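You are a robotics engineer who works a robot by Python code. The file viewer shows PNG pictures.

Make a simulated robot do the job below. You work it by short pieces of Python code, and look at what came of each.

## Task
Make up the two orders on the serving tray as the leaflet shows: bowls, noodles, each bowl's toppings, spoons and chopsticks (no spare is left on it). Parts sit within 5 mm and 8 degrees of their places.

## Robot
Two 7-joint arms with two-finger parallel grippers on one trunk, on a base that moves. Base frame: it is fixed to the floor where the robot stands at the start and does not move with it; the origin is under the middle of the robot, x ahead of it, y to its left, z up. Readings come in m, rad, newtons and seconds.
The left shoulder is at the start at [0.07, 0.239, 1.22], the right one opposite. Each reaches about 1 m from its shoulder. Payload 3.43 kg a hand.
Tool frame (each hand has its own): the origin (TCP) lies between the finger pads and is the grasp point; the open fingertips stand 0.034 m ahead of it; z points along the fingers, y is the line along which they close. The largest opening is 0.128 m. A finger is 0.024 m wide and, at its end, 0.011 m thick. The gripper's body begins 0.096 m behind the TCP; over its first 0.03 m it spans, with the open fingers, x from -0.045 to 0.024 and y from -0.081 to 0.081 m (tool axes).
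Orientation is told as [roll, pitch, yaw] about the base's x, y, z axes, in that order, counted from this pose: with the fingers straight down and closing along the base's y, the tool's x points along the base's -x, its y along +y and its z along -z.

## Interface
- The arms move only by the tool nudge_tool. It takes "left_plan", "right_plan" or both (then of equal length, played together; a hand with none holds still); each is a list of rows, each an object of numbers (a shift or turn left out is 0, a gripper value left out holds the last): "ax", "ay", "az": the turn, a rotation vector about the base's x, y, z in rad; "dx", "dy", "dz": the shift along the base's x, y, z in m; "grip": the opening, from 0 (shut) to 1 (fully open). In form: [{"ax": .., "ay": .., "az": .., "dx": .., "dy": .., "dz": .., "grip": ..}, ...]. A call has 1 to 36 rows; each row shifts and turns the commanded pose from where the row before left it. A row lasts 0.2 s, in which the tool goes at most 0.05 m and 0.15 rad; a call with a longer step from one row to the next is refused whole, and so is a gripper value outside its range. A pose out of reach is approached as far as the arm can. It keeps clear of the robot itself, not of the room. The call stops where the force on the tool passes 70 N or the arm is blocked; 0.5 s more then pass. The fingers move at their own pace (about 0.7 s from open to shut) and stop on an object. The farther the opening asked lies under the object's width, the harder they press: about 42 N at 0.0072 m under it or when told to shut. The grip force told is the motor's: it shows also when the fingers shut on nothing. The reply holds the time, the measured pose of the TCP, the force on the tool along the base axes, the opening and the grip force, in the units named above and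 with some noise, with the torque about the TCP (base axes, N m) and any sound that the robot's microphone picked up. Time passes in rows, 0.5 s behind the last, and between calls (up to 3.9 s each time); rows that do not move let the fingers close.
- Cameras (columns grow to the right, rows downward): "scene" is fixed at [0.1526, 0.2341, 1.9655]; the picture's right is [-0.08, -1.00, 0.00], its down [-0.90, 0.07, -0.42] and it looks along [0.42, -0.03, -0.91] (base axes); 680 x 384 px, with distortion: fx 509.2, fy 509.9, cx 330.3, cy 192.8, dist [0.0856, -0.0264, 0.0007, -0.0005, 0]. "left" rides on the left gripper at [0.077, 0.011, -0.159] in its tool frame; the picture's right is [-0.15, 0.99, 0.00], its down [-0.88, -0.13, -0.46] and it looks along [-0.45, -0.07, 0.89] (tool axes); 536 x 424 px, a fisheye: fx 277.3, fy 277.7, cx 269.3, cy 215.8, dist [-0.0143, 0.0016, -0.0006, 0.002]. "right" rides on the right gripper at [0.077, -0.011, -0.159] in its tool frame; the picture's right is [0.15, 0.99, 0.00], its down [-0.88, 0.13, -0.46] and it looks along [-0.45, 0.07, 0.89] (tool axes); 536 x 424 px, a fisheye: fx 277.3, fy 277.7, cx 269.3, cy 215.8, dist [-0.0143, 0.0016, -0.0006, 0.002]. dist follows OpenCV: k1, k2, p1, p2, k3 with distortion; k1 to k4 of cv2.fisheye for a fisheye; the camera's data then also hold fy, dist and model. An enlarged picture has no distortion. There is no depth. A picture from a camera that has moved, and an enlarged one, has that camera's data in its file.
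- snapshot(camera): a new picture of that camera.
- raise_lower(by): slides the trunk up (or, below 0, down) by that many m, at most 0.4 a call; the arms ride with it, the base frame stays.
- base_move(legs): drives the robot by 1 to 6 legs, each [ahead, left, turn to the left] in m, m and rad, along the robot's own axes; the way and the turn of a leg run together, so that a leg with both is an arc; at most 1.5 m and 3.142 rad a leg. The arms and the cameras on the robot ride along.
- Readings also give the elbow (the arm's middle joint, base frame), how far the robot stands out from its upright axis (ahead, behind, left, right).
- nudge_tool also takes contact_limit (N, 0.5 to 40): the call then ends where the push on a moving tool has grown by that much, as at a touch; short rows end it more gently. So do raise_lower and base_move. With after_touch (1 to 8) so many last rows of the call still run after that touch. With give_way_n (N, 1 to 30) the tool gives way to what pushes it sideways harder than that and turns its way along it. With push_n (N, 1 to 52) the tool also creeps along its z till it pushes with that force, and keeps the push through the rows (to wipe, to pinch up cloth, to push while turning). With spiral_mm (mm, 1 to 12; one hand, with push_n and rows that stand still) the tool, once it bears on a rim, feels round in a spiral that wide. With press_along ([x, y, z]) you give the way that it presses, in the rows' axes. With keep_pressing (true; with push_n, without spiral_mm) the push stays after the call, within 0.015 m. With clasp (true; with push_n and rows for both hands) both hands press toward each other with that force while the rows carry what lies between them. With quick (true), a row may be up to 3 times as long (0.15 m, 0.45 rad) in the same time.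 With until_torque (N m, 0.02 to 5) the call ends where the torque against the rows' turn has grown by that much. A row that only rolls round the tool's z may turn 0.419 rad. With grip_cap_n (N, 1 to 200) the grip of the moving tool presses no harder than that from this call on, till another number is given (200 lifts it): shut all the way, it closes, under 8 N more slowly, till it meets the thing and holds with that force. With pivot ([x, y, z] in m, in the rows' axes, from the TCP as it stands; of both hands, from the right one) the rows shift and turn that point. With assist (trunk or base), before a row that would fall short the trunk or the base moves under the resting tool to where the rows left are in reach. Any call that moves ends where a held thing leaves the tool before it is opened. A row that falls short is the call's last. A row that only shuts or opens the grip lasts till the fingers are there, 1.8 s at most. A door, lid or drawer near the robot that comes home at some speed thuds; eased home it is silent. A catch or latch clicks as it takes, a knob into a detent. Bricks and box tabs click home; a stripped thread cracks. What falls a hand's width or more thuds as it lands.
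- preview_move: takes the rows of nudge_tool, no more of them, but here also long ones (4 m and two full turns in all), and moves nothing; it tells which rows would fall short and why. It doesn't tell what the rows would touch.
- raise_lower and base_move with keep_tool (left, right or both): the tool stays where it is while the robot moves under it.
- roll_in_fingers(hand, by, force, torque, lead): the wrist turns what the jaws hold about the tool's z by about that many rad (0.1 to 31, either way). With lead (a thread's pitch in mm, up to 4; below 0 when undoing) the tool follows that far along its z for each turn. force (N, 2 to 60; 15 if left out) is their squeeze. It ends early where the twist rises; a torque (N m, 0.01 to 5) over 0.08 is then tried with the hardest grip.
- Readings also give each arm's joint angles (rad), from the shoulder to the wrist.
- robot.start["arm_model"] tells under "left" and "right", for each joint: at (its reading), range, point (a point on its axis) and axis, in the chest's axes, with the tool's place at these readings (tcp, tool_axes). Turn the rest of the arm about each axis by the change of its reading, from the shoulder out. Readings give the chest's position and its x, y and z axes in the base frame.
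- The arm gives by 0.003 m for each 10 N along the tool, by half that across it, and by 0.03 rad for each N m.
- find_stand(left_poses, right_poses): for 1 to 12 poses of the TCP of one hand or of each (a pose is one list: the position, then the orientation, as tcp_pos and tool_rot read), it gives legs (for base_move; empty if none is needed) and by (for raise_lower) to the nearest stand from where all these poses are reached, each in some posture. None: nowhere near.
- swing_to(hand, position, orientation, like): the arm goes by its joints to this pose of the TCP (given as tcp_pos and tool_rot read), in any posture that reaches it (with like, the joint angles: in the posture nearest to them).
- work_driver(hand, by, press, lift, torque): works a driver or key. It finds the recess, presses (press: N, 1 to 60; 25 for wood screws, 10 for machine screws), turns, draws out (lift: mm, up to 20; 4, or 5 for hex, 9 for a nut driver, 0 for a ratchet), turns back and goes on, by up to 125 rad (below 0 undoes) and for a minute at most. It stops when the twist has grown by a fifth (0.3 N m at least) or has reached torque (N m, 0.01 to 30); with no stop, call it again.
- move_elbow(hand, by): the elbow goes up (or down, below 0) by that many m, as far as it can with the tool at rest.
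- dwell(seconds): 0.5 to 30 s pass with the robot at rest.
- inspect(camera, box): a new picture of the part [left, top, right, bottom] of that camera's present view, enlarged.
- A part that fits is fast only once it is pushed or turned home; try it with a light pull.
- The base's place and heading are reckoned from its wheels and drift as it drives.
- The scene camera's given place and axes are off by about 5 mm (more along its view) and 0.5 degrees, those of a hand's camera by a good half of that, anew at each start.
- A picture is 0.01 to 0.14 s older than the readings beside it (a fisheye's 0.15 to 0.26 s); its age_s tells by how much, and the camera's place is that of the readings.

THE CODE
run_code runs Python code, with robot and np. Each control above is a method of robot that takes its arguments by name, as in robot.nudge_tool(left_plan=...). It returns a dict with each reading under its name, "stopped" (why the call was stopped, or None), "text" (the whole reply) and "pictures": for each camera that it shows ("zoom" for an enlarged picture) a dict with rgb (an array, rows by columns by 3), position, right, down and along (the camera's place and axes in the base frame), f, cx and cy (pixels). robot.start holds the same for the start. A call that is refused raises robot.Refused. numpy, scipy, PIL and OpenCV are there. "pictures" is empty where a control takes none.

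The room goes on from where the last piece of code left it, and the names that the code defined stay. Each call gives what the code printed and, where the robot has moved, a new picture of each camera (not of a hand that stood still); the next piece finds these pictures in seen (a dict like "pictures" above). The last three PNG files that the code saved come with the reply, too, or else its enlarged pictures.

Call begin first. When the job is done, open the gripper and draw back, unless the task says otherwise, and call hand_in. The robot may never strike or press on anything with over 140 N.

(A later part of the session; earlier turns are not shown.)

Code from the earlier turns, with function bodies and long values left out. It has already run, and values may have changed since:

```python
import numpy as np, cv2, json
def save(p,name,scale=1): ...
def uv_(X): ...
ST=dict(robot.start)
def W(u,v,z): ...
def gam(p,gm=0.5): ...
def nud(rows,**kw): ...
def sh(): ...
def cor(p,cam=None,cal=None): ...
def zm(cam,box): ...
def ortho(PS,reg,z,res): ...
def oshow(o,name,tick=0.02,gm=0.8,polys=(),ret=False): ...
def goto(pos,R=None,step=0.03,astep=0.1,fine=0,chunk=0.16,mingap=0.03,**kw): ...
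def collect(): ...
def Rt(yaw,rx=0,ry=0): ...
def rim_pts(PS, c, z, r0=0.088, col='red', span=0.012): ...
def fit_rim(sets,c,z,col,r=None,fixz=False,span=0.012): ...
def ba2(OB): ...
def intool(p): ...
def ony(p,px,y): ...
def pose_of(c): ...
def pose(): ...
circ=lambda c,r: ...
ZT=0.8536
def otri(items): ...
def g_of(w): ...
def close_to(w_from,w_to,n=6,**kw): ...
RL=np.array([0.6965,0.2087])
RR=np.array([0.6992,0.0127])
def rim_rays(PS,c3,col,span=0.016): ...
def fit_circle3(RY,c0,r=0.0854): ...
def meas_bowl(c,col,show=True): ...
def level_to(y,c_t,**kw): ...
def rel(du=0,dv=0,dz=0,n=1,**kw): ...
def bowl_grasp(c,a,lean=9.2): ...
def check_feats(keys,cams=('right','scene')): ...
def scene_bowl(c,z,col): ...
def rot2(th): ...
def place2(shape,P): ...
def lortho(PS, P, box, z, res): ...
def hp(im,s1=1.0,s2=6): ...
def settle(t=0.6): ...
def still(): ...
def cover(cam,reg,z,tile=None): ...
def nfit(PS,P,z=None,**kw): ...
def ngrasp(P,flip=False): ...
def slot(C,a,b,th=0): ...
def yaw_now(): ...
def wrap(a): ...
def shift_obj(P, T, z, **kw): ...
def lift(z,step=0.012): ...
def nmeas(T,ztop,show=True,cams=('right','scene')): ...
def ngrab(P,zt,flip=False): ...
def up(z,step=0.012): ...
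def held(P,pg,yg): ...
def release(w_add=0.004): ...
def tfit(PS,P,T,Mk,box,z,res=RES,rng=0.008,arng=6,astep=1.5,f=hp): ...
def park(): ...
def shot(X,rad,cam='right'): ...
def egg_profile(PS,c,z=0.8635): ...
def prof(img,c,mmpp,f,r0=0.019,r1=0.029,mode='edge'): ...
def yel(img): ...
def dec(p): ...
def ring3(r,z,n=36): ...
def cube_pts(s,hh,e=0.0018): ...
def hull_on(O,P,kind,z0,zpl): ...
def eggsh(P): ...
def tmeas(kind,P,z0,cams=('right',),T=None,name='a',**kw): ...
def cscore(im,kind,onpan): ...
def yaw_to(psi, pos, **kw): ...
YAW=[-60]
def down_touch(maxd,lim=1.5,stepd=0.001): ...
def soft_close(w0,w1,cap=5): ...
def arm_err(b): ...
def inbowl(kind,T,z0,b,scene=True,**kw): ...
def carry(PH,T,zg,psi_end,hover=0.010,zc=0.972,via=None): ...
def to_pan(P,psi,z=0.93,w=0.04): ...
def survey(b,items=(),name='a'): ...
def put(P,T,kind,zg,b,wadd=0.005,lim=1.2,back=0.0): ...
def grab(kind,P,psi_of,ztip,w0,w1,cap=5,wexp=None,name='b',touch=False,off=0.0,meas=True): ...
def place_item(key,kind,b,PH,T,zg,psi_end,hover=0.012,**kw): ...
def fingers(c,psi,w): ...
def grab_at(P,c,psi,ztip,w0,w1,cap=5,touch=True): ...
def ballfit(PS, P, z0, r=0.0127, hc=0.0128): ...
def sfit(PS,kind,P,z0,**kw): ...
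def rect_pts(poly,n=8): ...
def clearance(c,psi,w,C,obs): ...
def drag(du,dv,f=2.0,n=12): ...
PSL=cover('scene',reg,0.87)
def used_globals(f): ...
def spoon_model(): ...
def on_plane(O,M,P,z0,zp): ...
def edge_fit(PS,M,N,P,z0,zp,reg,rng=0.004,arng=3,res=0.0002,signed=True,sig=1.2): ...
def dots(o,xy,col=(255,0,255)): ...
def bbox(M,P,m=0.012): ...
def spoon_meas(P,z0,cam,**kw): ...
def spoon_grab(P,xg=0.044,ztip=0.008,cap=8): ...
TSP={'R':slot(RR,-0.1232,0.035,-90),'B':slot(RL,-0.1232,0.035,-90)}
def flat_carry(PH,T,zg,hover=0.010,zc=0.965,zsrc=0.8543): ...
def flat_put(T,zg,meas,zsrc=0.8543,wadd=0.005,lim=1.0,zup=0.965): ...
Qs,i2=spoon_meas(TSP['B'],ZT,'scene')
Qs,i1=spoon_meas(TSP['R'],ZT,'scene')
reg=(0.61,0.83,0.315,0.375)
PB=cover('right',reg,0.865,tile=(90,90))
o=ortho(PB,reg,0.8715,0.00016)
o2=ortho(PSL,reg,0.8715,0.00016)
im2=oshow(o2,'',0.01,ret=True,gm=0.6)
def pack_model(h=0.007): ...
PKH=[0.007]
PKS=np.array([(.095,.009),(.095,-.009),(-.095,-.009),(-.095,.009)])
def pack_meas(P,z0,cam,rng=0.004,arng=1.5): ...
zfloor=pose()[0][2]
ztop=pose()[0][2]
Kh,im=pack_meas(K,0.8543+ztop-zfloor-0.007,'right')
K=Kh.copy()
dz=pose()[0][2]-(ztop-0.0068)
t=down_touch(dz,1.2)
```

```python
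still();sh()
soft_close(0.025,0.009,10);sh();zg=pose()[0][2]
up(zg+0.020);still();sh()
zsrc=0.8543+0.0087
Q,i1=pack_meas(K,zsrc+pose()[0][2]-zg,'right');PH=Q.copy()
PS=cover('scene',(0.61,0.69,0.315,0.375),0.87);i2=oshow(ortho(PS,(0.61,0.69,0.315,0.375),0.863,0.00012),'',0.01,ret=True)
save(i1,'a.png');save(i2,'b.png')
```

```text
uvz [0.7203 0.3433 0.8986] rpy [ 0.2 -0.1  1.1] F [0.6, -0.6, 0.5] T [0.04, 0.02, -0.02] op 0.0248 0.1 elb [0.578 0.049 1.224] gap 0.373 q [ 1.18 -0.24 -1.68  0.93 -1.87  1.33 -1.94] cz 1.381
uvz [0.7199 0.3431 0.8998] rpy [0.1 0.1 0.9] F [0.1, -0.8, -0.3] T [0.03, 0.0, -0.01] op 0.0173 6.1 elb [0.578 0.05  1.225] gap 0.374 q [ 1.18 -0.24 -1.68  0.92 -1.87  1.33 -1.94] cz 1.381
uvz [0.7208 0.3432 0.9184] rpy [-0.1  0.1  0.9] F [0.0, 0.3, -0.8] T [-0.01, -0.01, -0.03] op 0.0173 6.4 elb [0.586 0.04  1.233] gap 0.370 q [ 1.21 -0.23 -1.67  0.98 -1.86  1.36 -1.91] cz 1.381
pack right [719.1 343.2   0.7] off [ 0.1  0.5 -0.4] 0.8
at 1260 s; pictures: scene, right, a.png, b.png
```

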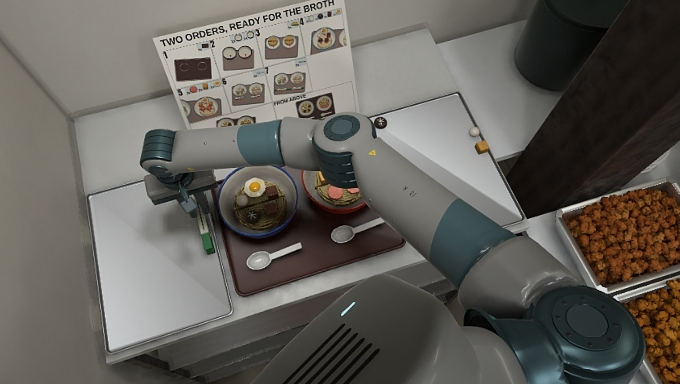

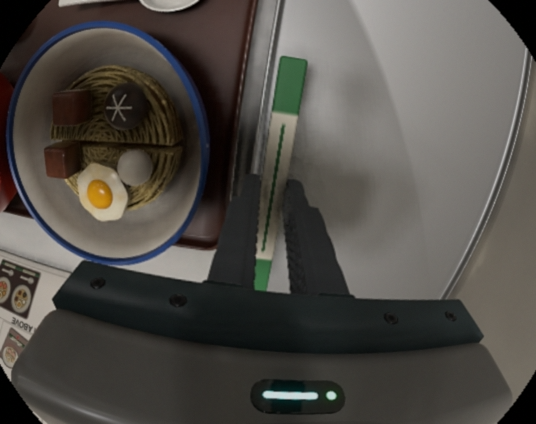

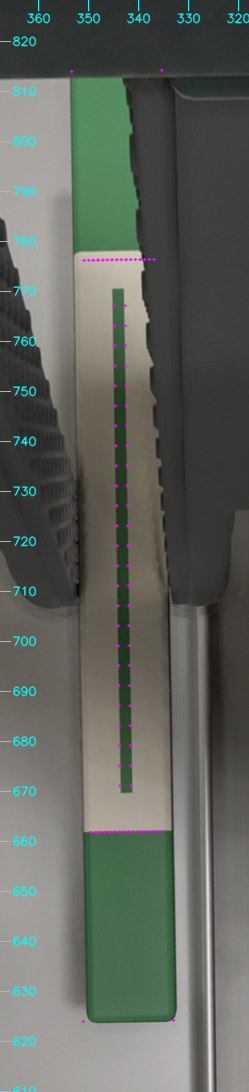

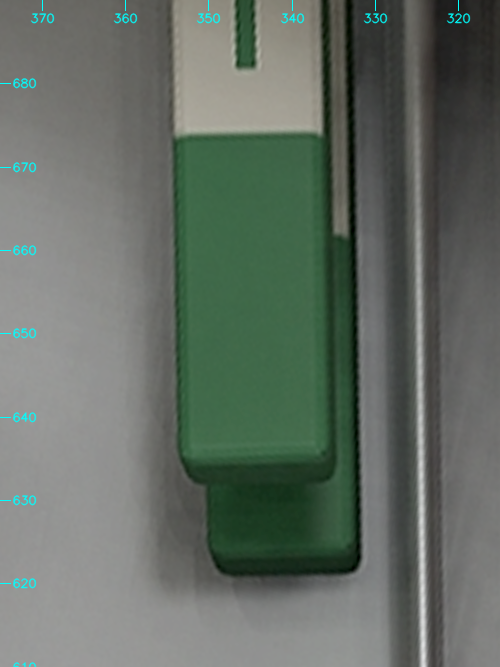

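```python
MID=(np.array(RL[:2])+np.array(RR[:2]))/2
TPK={'R':slot(MID,-0.1654,-0.096,-90),'B':slot(MID,-0.1654,0.096,-90)};print(TPK)
PH=np.array([0.7194,0.3432,yaw_now()]);p_,R_=pose();pg_=uv_(p_);yg_=yaw_now()
goto(np.r_[p_[:2],0.972],R_,step=0.012);goto(W(0.61,0.33,0.972),R_,step=0.02)
PH=held(PH,pg_,yg_);pg_=uv_(pose()[0]);yg_=yaw_now()
yaw_to(-89.3,W(0.56,0.20,0.968),step=0.02,astep=0.07);sh()
goto(W(0.55,0.11,0.95),Rt(-89.3),step=0.02);still();sh()
reg=(0.49,0.60,-0.10,0.32)
PT=cover('right',reg,0.858,tile=(100,100))
save(np.vstack([oshow(ortho(PT,(0.49,0.57,0.16,0.32),ZT,0.00014),'',0.01,ret=True,gm=0.55),oshow(ortho(PT,(0.49,0.57,-0.10,0.06),ZT,0.00014),'',0.01,ret=True,gm=0.55)]),'a.png');print(uv_(cor(PT[0])['position']))
PTS=cover('scene',reg,0.858)
save(np.vstack([oshow(ortho(PTS,(0.49,0.57,0.16,0.32),ZT,0.00014),'',0.01,ret=True,gm=0.55),oshow(ortho(PTS,(0.49,0.57,-0.10,0.06),ZT,0.00014),'',0.01,ret=True,gm=0.55)]),'b.png')
```

```text
{'R': array([  0.5337,   0.0126, -89.28  ]), 'B': array([  0.5313,   0.2046, -89.28  ])}
uvz [0.5617 0.1983 0.9685] rpy [  0.1   0.1 -89.1] F [0.2, 0.1, -0.3] T [0.01, -0.01, 0.02] op 0.0173 6.6 elb [ 0.569 -0.138  1.176] gap 0.231 q [ 1.06  0.2  -1.52  1.94 -2.06  1.7   0.11] cz 1.383
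uvz [0.5491 0.1093 0.9494] rpy [ -0.1   0.1 -89.2] F [-0.6, -0.1, -1.1] T [0.0, 0.02, -0.02] op 0.0173 6.9 elb [ 0.546 -0.227  1.171] gap 0.141 q [ 1.03  0.41 -1.54  2.1  -2.1   1.65  0.07] cz 1.384
[0.5349 0.1852 1.1053]
at 1272 s; pictures: scene, right, a.png, b.png
```

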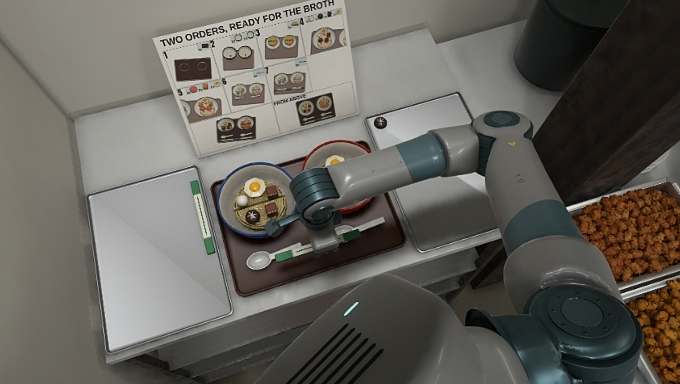

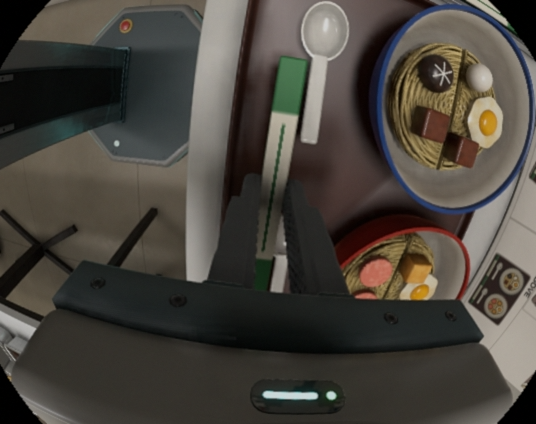

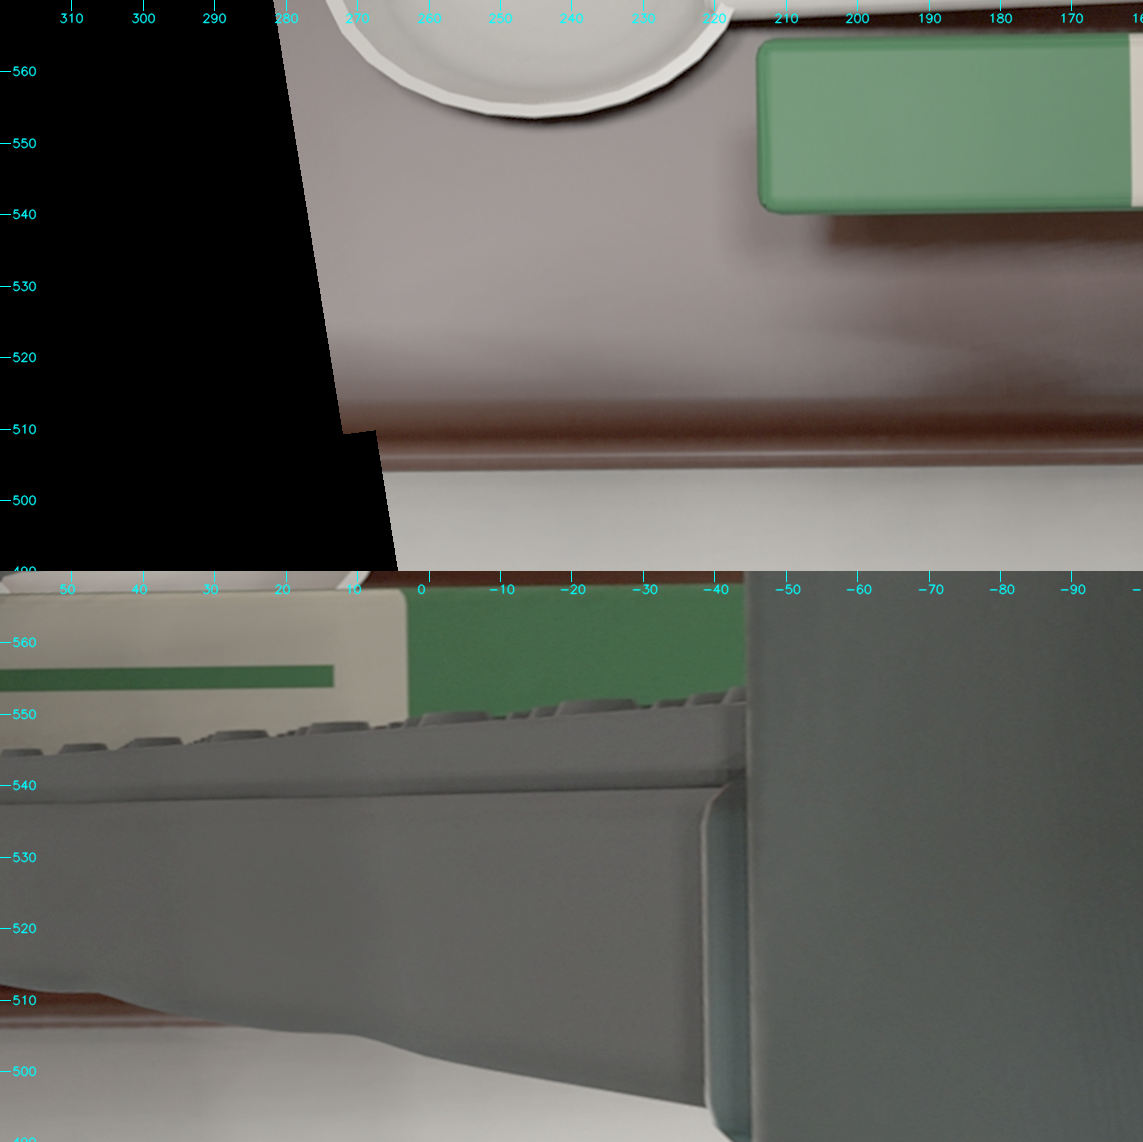

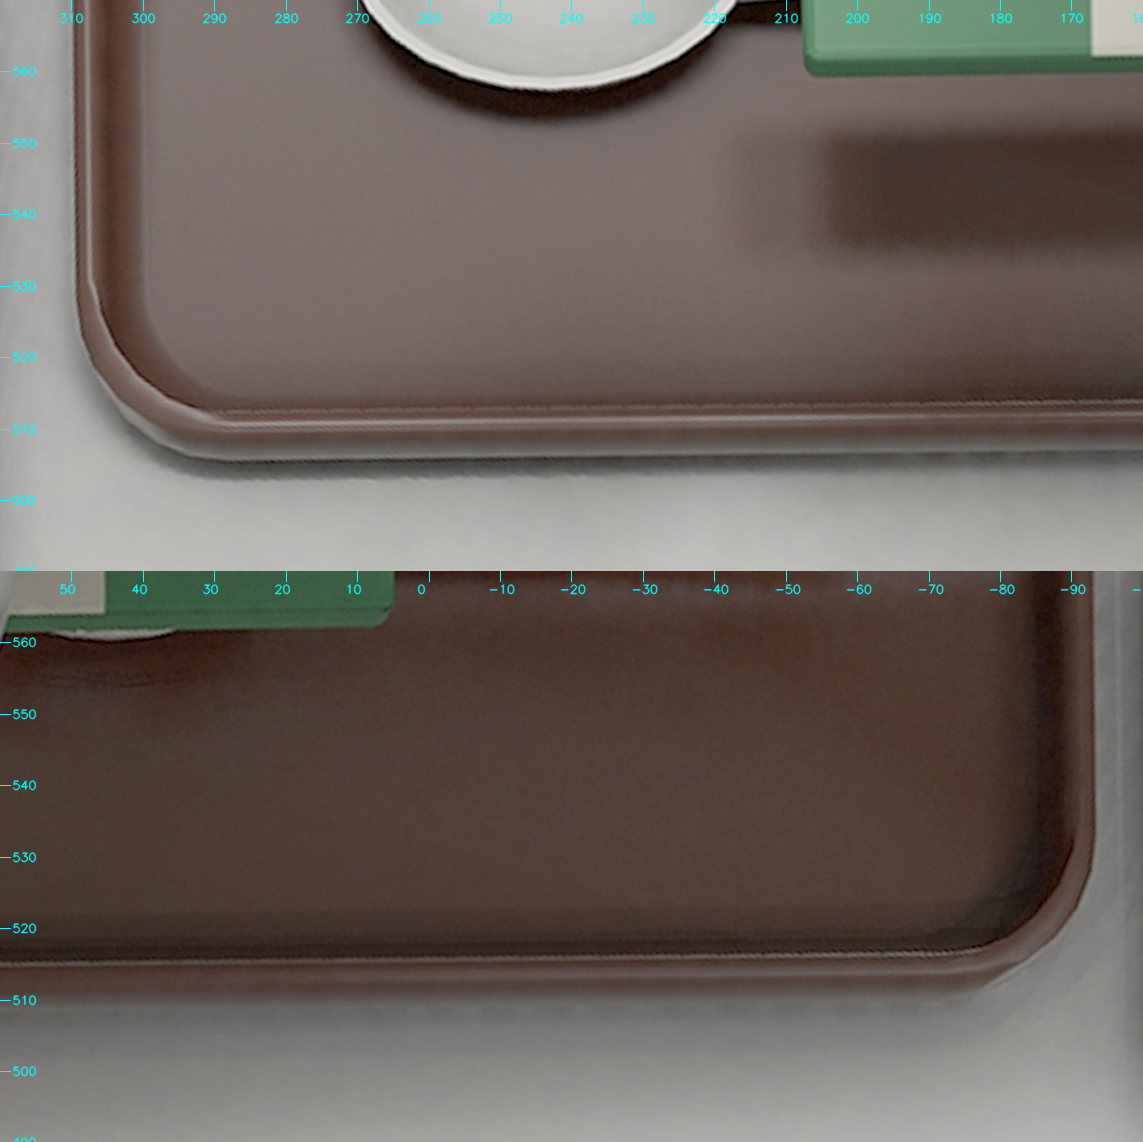

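```python
PH=held(PH,pg_,yg_)
T=TPK['R'];T1=slot(MID,-0.1654+0.005,-0.096+0.003,-90)
pg_=uv_(pose()[0]);yg_=yaw_now();dth=wrap(T1[2]-PH[2]);c2=T1[:2]+rot2(dth)@(pg_[:2]-PH[:2]);y1=yg_+dth;YAW[0]=y1;print(c2,y1)
goto(W(*c2,0.94),Rt(y1),step=0.015);goto(W(*c2,0.915),Rt(y1),step=0.008,fine=1);still();sh()
Q,i1=pack_meas(T1,zsrc+pose()[0][2]-zg+0.001,'right');Qs,i2=pack_meas(T1,zsrc+pose()[0][2]-zg+0.001,'scene');save(np.vstack([i1,i2]),'a.png')
```

```text
[0.5386 0.0143] -89.28000000000002
uvz [0.5389 0.0153 0.9144] rpy [ -0.3  -0.1 -89.1] F [0.0, 0.7, -1.1] T [0.01, 0.0, -0.01] op 0.0173 6.5 elb [ 0.499 -0.316  1.177] gap 0.052 q [ 0.96  0.64 -1.57  2.17 -2.17  1.55 -0.06] cz 1.384
pack right [538.8  16.3 -89.3] off [ 0.2  0.6 -0.1] 0.84
pack scene [539.6  16.4 -88.6] off [1.  0.7 0.7] 0.48
at 1278 s; pictures: scene, right, a.png
```

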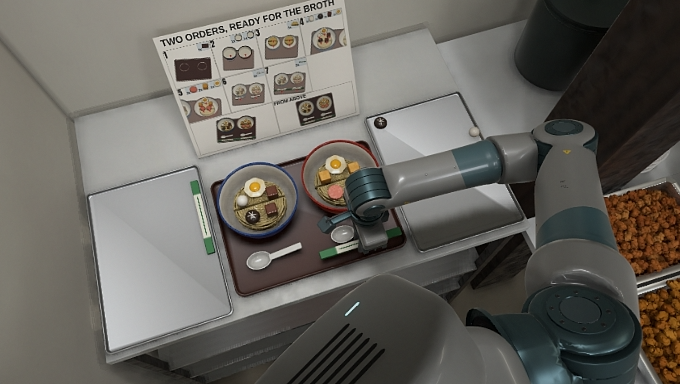

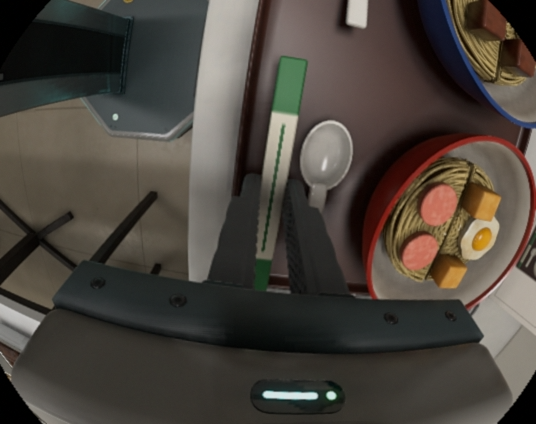

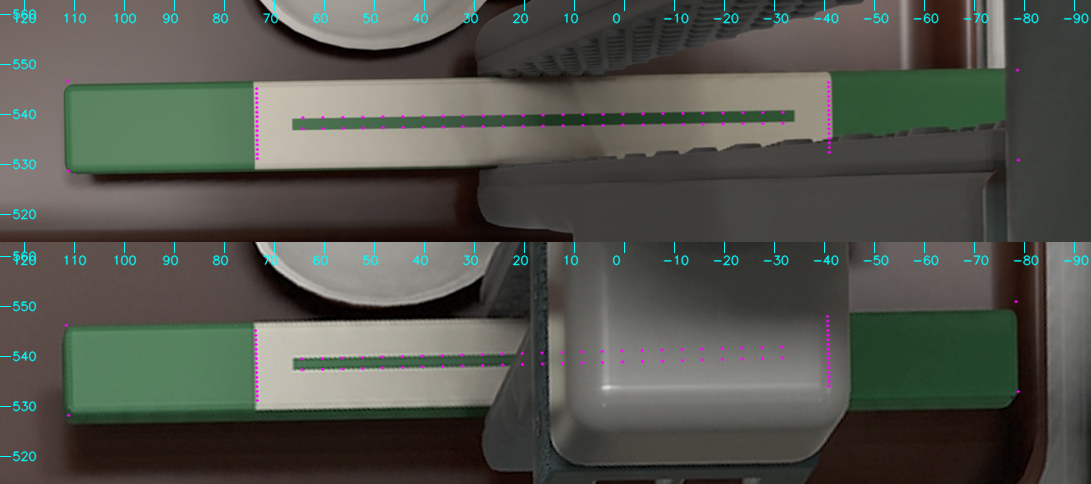

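```python
rel(-0.0005,-0.0005,0,1)
p_,R_=pose();ok=goto(np.r_[p_[:2],0.897],R_,step=0.003,contact_limit=1.5);still();sh();assert ok
t=down_touch(0.009,1.0);sh();zs_=pose()[0][2];print(t,'set-down',zsrc+zs_-zg);assert t and abs(zsrc+zs_-zg-ZT)<0.003
rel(0,0,0.0012,1);still();sh()
Qs,i2=pack_meas(T1,ZT+0.0008,'scene');Q,i1=pack_meas(T1,ZT+0.0008,'right');save(np.vstack([i1,i2]),'a.png')
```

```text
uvz [0.5384 0.015  0.8996] rpy [ -0.3  -0.2 -89.2] F [-1.0, 0.1, 0.1] T [-0.01, 0.05, 0.0] op 0.0173 6.4 elb [ 0.491 -0.315  1.169] gap 0.054 q [ 0.94  0.64 -1.58  2.14 -2.2   1.52 -0.07] cz 1.384
uvz [0.5371 0.0154 0.889 ] rpy [ -0.4   0.  -89. ] F [0.1, 0.3, 0.8] T [-0.01, -0.01, -0.01] op 0.0176 6.6 elb [ 0.486 -0.319  1.161] gap 0.054 q [ 0.93  0.64 -1.58  2.13 -2.22  1.51 -0.08] cz 1.384
False set-down 0.8522470267332357
Traceback (most recent call last):
  File "code123", line 3, in <module>
    t=down_touch(0.009,1.0);sh();zs_=pose()[0][2];print(t,'set-down',zsrc+zs_-zg);assert t and abs(zsrc+zs_-zg-ZT)<0.003
                                                                                         ^^^^^^^^^^^^^^^^^^^^^^^^^^^^^^^
AssertionError
at 1284 s; pictures: scene, right
```

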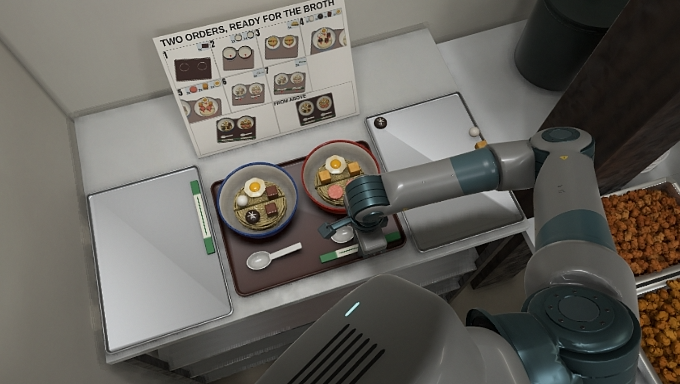

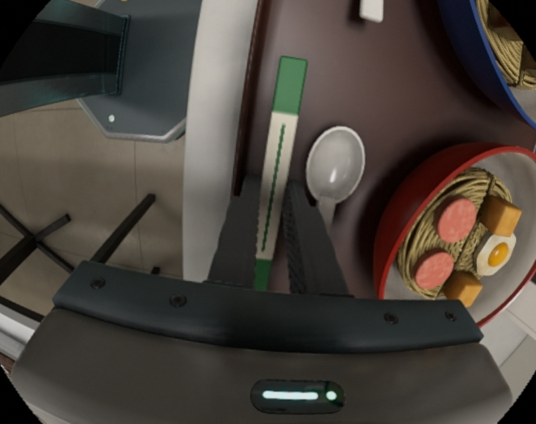

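```python
t=down_touch(0.002,1.0,0.0005);sh();print(t);zs_=pose()[0][2]
Qs,i2=pack_meas(T,ZT,'scene',rng=0.006);Q,i1=pack_meas(T,ZT,'right',rng=0.006);save(np.vstack([i1,i2]),'a.png')
```

```text
STOPPED: stopped in row 3 (right hand): the force on the tool changed by as much as was asked; the commanded pose now lies on the row's line, as far along as the tool got
uvz [0.5393 0.0145 0.8909] rpy [ -0.2  -0.1 -89.1] F [0.8, 0.9, 0.2] T [0.02, 0.01, -0.05] op 0.0176 6.5 elb [ 0.489 -0.319  1.165] gap 0.054 q [ 0.93  0.64 -1.58  2.12 -2.22  1.51 -0.08] cz 1.384
True
pack scene [538.2  16.7 -90. ] off [ 4.6  4.1 -0.7] 0.49
pack right [539.4  15.8 -89.2] off [5.7 3.2 0. ] 0.81
at 1285 s; pictures: scene, a.png
```

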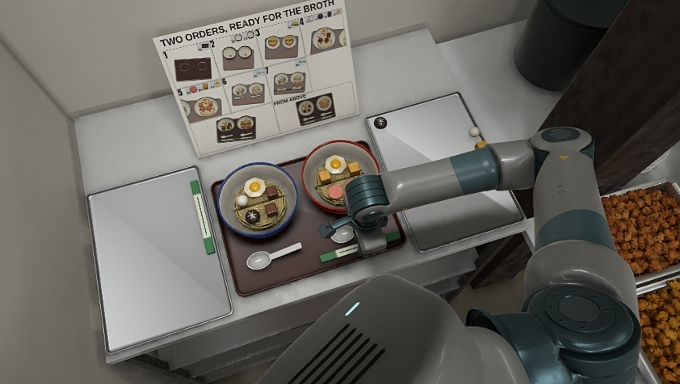

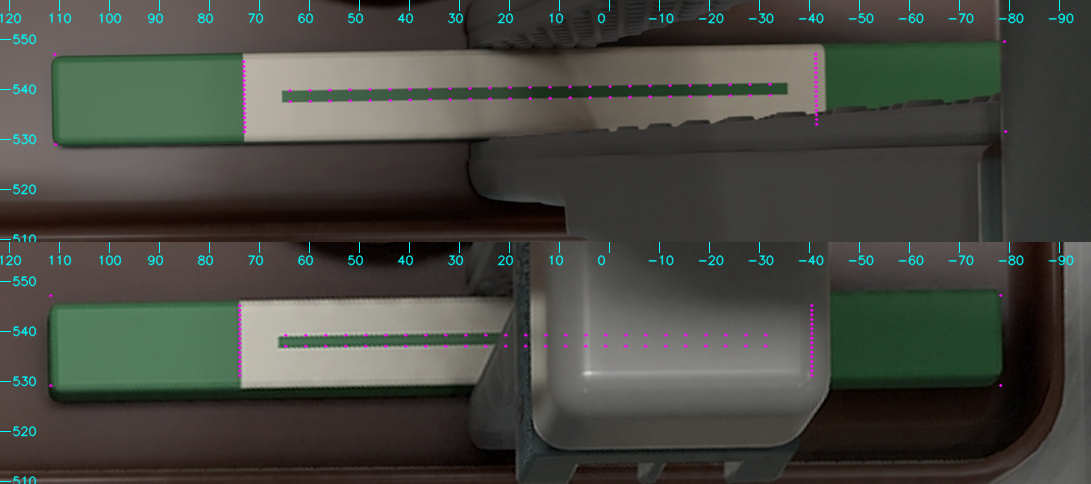

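```python
rel(0,0,0.0012,1);still()
r1=rel(0,-0.0037,0,7,contact_limit=1.0);still();sh()
r2=rel(-0.004,0,0,8,contact_limit=1.0);still();sh()
Qs,i2=pack_meas(T,ZT+0.001,'scene',rng=0.005);Q,i1=pack_meas(T,ZT+0.001,'right',rng=0.005);save(np.vstack([i1,i2]),'a.png')
```

```text
uvz [0.5377 0.0107 0.8915] rpy [ -0.2  -0.2 -89.2] F [0.2, 0.2, -0.6] T [-0.03, 0.02, 0.01] op 0.0176 7.4 elb [ 0.488 -0.322  1.168] gap 0.051 q [ 0.93  0.65 -1.58  2.13 -2.21  1.51 -0.09] cz 1.384
uvz [0.5341 0.0109 0.891 ] rpy [ -0.2  -0.1 -89.1] F [0.1, 0.0, -0.3] T [0.0, 0.0, 0.0] op 0.0176 6.2 elb [ 0.489 -0.318  1.167] gap 0.050 q [ 0.93  0.65 -1.59  2.14 -2.22  1.52 -0.08] cz 1.384
pack scene [534.   12.3 -90. ] off [ 0.3 -0.3 -0.7] 0.48
pack right [534.1  12.5 -89.3] off [ 0.4 -0.1 -0. ] 0.81
at 1291 s; pictures: scene, right, a.png
```

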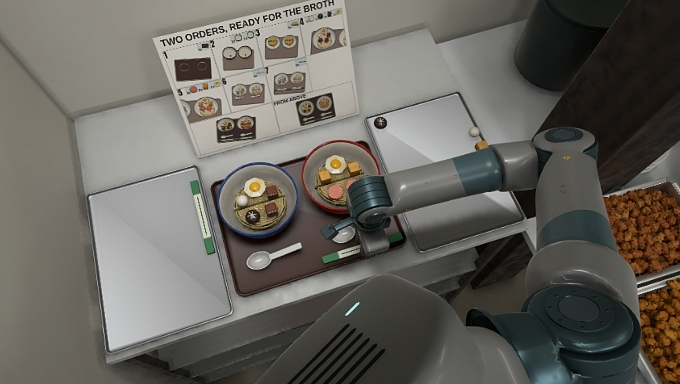

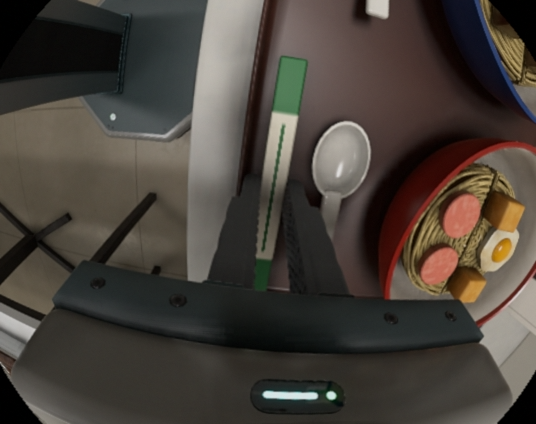

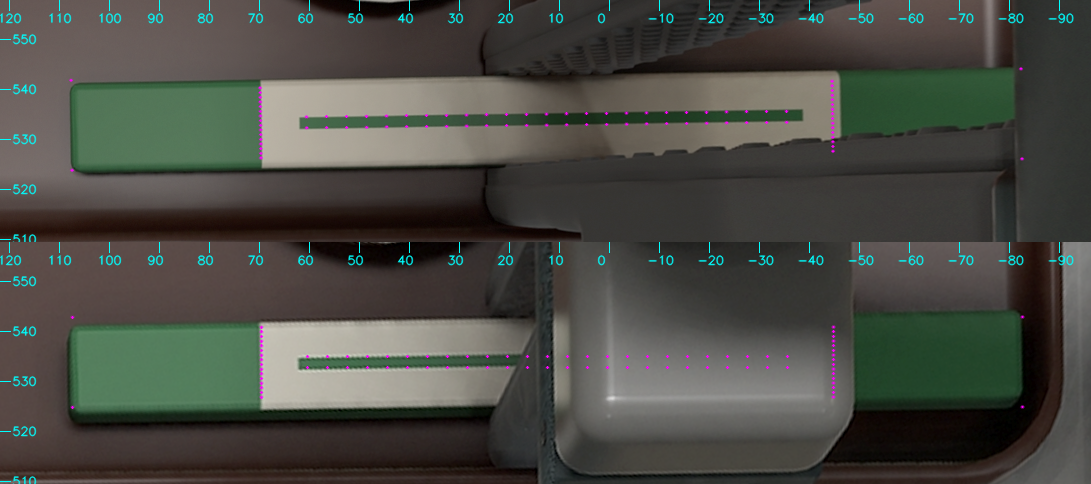

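```python
def pack_release():
    t=down_touch(0.004,0.9,0.0005);sh();assert t
    w0=ST['right_opening'];d=W(0.0009,0,0)
    nud([dict(grip=g_of(w0+0.004)),dict(dx=float(d[0]),dy=float(d[1])),{},{}]);sh()
    rel(0,0,0.014,10);p,R=pose();goto(np.r_[p[:2],0.93],R,step=0.006);goto(np.r_[p[:2],0.965],R,step=0.012)
pack_release()
goto(W(0.575,0.20,0.972),Rt(-89.3));nud([dict(grip=g_of(0.003))]);yaw_to(1.0,W(0.70,0.35,0.972));still();sh()
Qs,i2=pack_meas(T,ZT,'scene',rng=0.005);save(i2,'a.png')
K2,im=pack_meas([0.719,0.342,1.0],0.8543,'right');save(im,'b.png')
```

```text
STOPPED: stopped in row 5 (right hand): the force on the tool changed by as much as was asked; the commanded pose now lies on the row's line, as far along as the tool got
uvz [0.5347 0.0122 0.8897] rpy [ -0.2  -0.  -89. ] F [0.7, 1.6, 0.9] T [0.01, -0.05, 0.01] op 0.0176 6.9 elb [ 0.488 -0.322  1.164] gap 0.051 q [ 0.92  0.65 -1.59  2.14 -2.22  1.51 -0.08] cz 1.384
uvz [0.5351 0.0119 0.8897] rpy [ -0.2  -0.  -89.1] F [1.4, 0.7, 0.1] T [-0.01, -0.05, 0.01] op 0.0212 0.0 elb [ 0.484 -0.319  1.168] gap 0.050 q [ 0.92  0.65 -1.59  2.14 -2.22  1.51 -0.08] cz 1.384
uvz [0.7003 0.3524 0.9727] rpy [0.  0.6 0.8] F [0.3, -0.3, -0.6] T [0.01, 0.02, 0.02] op 0.0021 0.0 elb [0.597 0.033 1.26 ] gap 0.364 q [ 1.27 -0.21 -1.63  1.11 -1.82  1.44 -1.82] cz 1.383
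pack scene [534.3  12.8 -89.2] off [0.7 0.2 0.1] 1.0
pack right [719.7 342.2  -0.5] off [ 0.7  0.2 -1.5] 0.47
at 1311 s; pictures: scene, right, a.png, b.png
```

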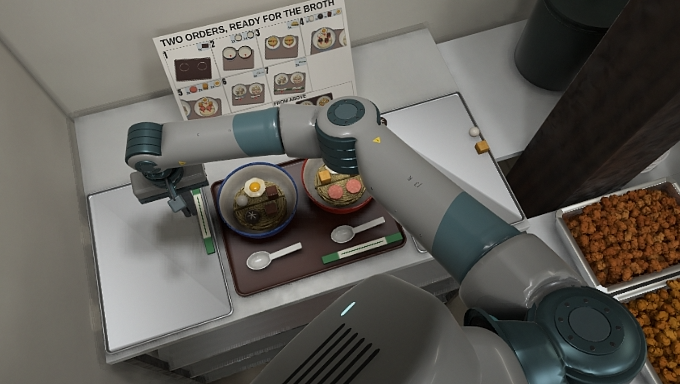

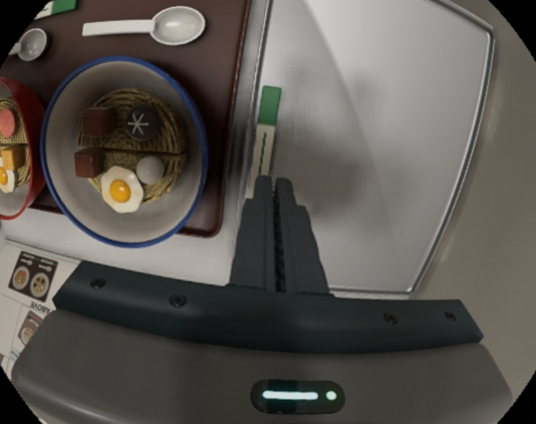

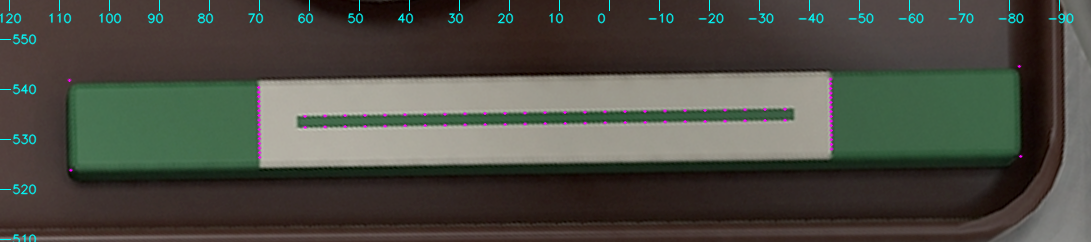

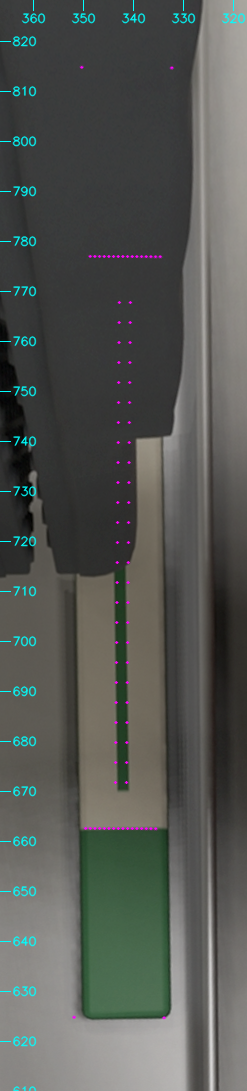

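```python
goto(W(0.7195,0.3435,0.906),Rt(1.0),step=0.01,fine=2);still()
t=down_touch(0.013,1.2);sh();assert t;ztop2=pose()[0][2];print(ztop2-zfloor)
drag(0,0.016,2.2);sh()
rel(0,0,0.016,6);nud([dict(grip=g_of(0.026)),{},{}]);goto(W(0.7195,0.359,0.922),Rt(1.0),fine=1);still();sh()
K2,im=pack_meas([0.7195,0.358,1.0],0.8543,'right',rng=0.005,arng=3);save(im,'b.png')
```

```text
STOPPED: stopped in row 12 (right hand): the force on the tool changed by as much as was asked; the commanded pose now lies on the row's line, as far along as the tool got
uvz [0.7213 0.3439 0.8971] rpy [0.1 0.2 1.3] F [-1.0, 0.1, 1.3] T [-0.01, -0.02, 0.01] op 0.0021 0.2 elb [0.576 0.05  1.224] gap 0.374 q [ 1.18 -0.25 -1.69  0.9  -1.86  1.32 -1.96] cz 1.383
0.009203249294550297
uvz [0.7201 0.3609 0.8963] rpy [0.2 0.2 1.4] F [-0.6, -1.1, 0.9] T [-0.01, 0.01, 0.01] op 0.0021 0.1 elb [0.569 0.069 1.226] gap 0.382 q [ 1.18 -0.3  -1.69  0.83 -1.86  1.32 -1.98] cz 1.383
uvz [0.7214 0.3598 0.8993] rpy [0.1 0.2 1.3] F [0.9, 0.4, 0.1] T [0.02, -0.01, 0.03] op 0.0021 0.1 elb [0.573 0.068 1.228] gap 0.381 q [ 1.18 -0.29 -1.69  0.84 -1.85  1.33 -1.98] cz 1.383
uvz [0.72   0.358  0.9226] rpy [0.1 0.2 1.1] F [-0.6, 0.2, 0.1] T [-0.02, -0.01, 0.02] op 0.0263 0.1 elb [0.577 0.059 1.24 ] gap 0.377 q [ 1.21 -0.27 -1.67  0.91 -1.84  1.36 -1.94] cz 1.383
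pack right [718.3 358.6   0.9] off [-1.2  0.6 -0.1] 0.99
at 1329 s; pictures: scene, right, b.png
```

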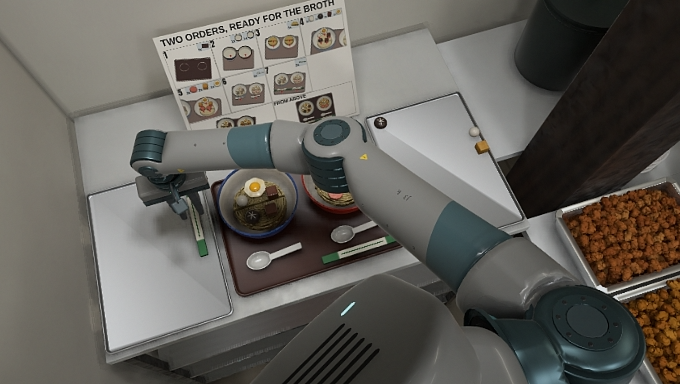

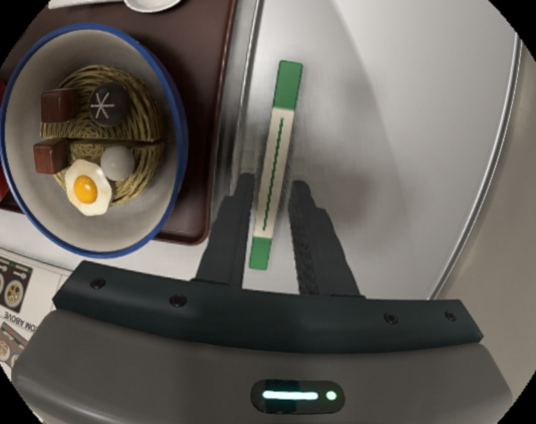

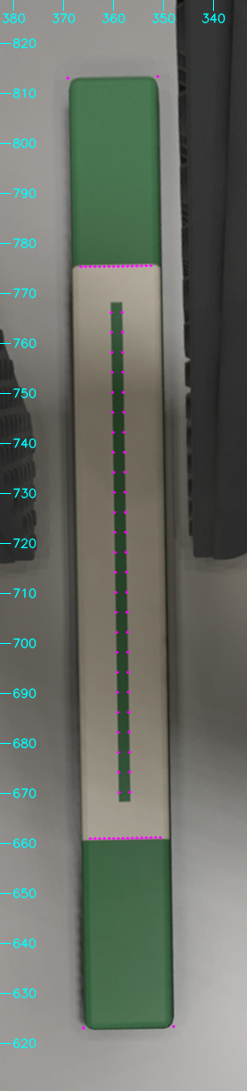

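```python
YAW[0]=K2[2];c=K2[:2]+[0.0005,0]
goto(W(*c,0.906),Rt(K2[2]),step=0.006,fine=1);still()
ok=goto(W(*c,0.894),Rt(K2[2]),step=0.003,contact_limit=1.5);assert ok
t=down_touch(0.009,1.2);sh();assert t and pose()[0][2]<0.890
rel(0,0,0.002,1);soft_close(0.026,0.009,10);sh();zg=pose()[0][2];zsrc=0.8543
up(zg+0.022);still();sh()
Q,i1=pack_meas(K2,zsrc+pose()[0][2]-zg,'right');PH=Q.copy();save(i1,'a.png')
```

```text
STOPPED: stopped in row 8 (right hand): the force on the tool changed by as much as was asked; the commanded pose now lies on the row's line, as far along as the tool got
uvz [0.7196 0.3592 0.8888] rpy [-0.  -0.   1.1] F [-1.1, -1.0, 1.5] T [0.01, 0.07, -0.01] op 0.0262 0.0 elb [0.564 0.073 1.222] gap 0.383 q [ 1.16 -0.3  -1.7   0.82 -1.86  1.31 -1.98] cz 1.383
uvz [0.7205 0.3592 0.888 ] rpy [-0.3  0.   1.2] F [0.0, 0.7, 0.9] T [0.02, -0.07, 0.02] op 0.0175 11.2 elb [0.567 0.072 1.222] gap 0.383 q [ 1.17 -0.3  -1.7   0.82 -1.86  1.31 -1.98] cz 1.383
uvz [0.7197 0.3603 0.9106] rpy [-0.3  0.1  1.1] F [0.5, 0.1, -0.1] T [-0.01, 0.0, 0.0] op 0.0175 11.2 elb [0.572 0.066 1.236] gap 0.380 q [ 1.2  -0.29 -1.69  0.87 -1.84  1.34 -1.95] cz 1.383
pack right [717.4 360.1   1.1] off [-0.9  1.5  0.1] 0.95
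at 1342 s; pictures: scene, right, a.png
```

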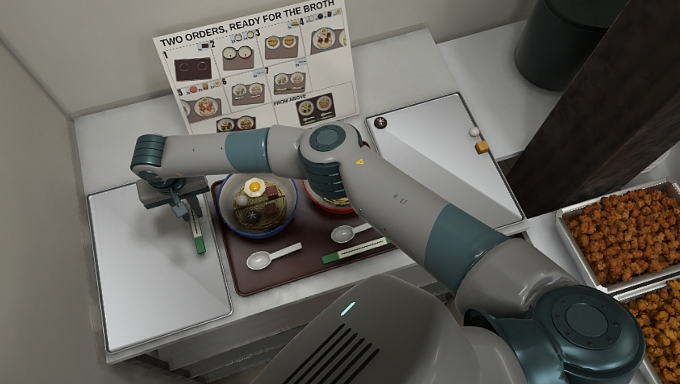

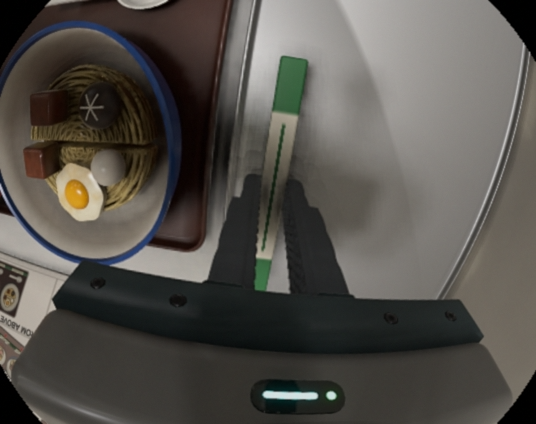

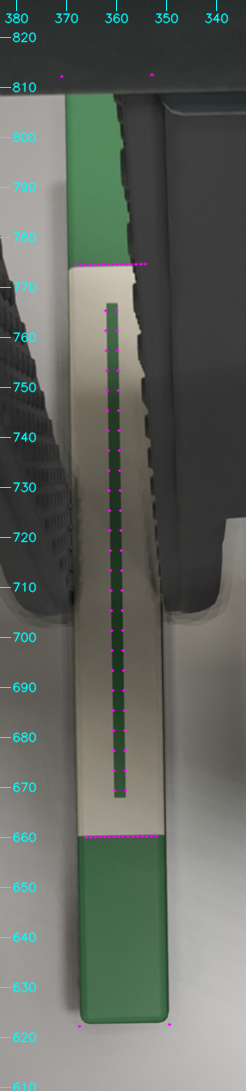

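```python
zg=0.8895
p_,R_=pose();pg_=uv_(p_);yg_=yaw_now()
goto(np.r_[p_[:2],0.972],R_,step=0.012);goto(W(0.61,0.33,0.972),R_,step=0.02)
yaw_to(-89.3,W(0.545,0.205,0.968),step=0.02,astep=0.07);still()
PH=held(PH,pg_,yg_)
T=TPK['B'];T1=slot(MID,-0.1654+0.004,0.096+0.0003,-90)
pg_=uv_(pose()[0]);yg_=yaw_now();dth=wrap(T1[2]-PH[2]);c2=T1[:2]+rot2(dth)@(pg_[:2]-PH[:2]);y1=yg_+dth;YAW[0]=y1;print(c2,y1)
goto(W(*c2,0.935),Rt(y1),step=0.012);goto(W(*c2,0.906),Rt(y1),step=0.006,fine=1);still();sh()
Q,i1=pack_meas(T1,zsrc+pose()[0][2]-zg,'right');Qs,i2=pack_meas(T1,zsrc+pose()[0][2]-zg,'scene');save(np.vstack([i1,i2]),'a.png')
```

```text
[0.5354 0.2027] -89.26161782018558
uvz [0.5365 0.2022 0.9068] rpy [ -0.2  -0.  -89. ] F [0.6, 0.1, 0.1] T [0.0, 0.02, -0.05] op 0.0175 11.4 elb [ 0.555 -0.134  1.152] gap 0.235 q [ 1.    0.19 -1.63  1.9  -2.16  1.6   0.13] cz 1.385
pack right [536.4 203.8 -89.1] off [ 1.1 -1.1  0.1] 0.95
pack scene [536.3 204.  -89.1] off [ 1.  -1.   0.2] 0.64
at 1357 s; pictures: scene, right, a.png
```

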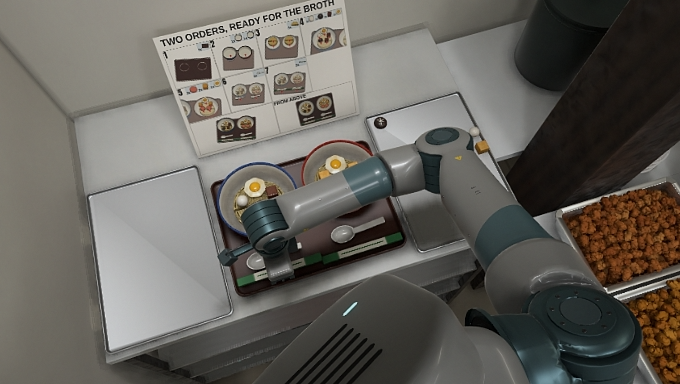

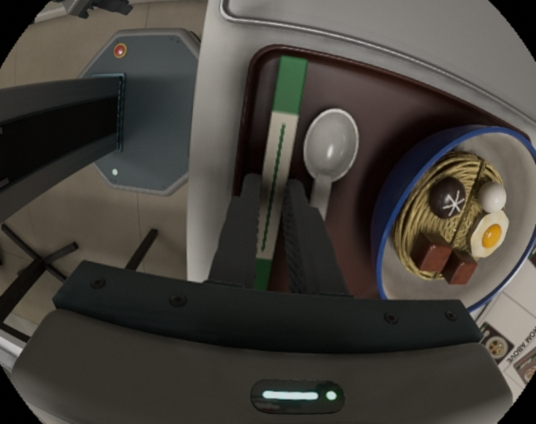

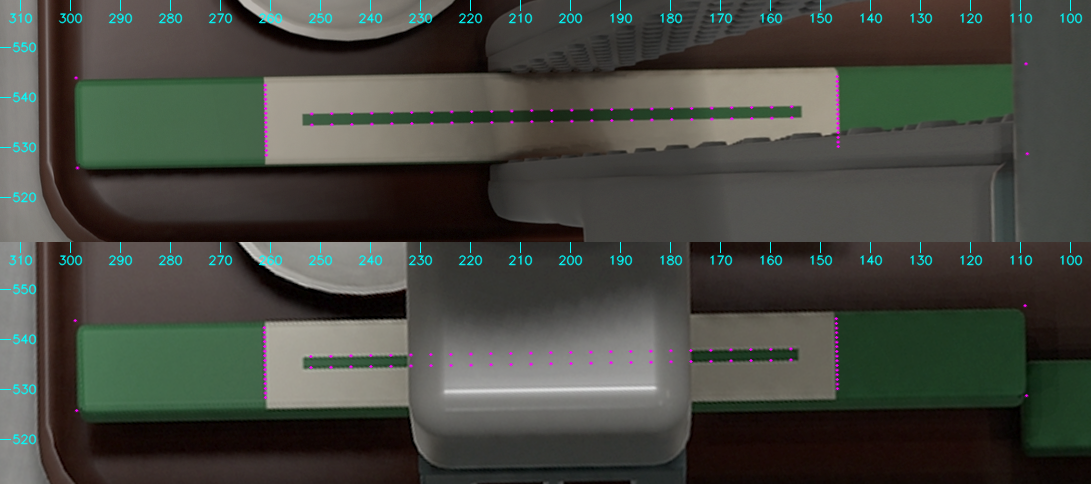

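```python
rel(-0.001,0.001,0,1);still()
r=rel(0,0,-0.006,4,contact_limit=1.0);still();sh()
Qs,i2=pack_meas(T1,zsrc+pose()[0][2]-zg,'scene');d=T1[1]-Qs[1]
if abs(d)>0.0005: rel(0,d,0,1);still()
r=rel(0,0,-(pose()[0][2]-0.8915),8,contact_limit=1.0);still();sh()
Q,i1=pack_meas(T,zsrc+pose()[0][2]-zg,'right',rng=0.006);Qs,i2=pack_meas(T,zsrc+pose()[0][2]-zg,'scene',rng=0.006);save(np.vstack([i1,i2]),'a.png')
```

```text
uvz [0.5343 0.2024 0.9016] rpy [ -0.2  -0.  -89. ] F [0.3, 0.8, -0.1] T [0.0, 0.01, 0.02] op 0.0175 10.9 elb [ 0.555 -0.136  1.145] gap 0.236 q [ 0.99  0.19 -1.63  1.89 -2.17  1.6   0.12] cz 1.385
pack scene [534.8 204.9 -88.9] off [-0.4 -0.1  0.4] 0.64
uvz [0.5357 0.2023 0.8895] rpy [ -0.3  -0.  -89. ] F [0.0, 0.1, -0.8] T [0.04, 0.03, 0.0] op 0.0175 11.6 elb [ 0.554 -0.137  1.144] gap 0.236 q [ 0.98  0.19 -1.64  1.88 -2.18  1.58  0.12] cz 1.385
pack right [535.6 203.9 -89.1] off [ 4.3 -0.7  0.1] 0.95
pack scene [534.8 205.1 -89.2] off [3.5 0.5 0.1] 0.65
at 1362 s; pictures: scene, right, a.png
```

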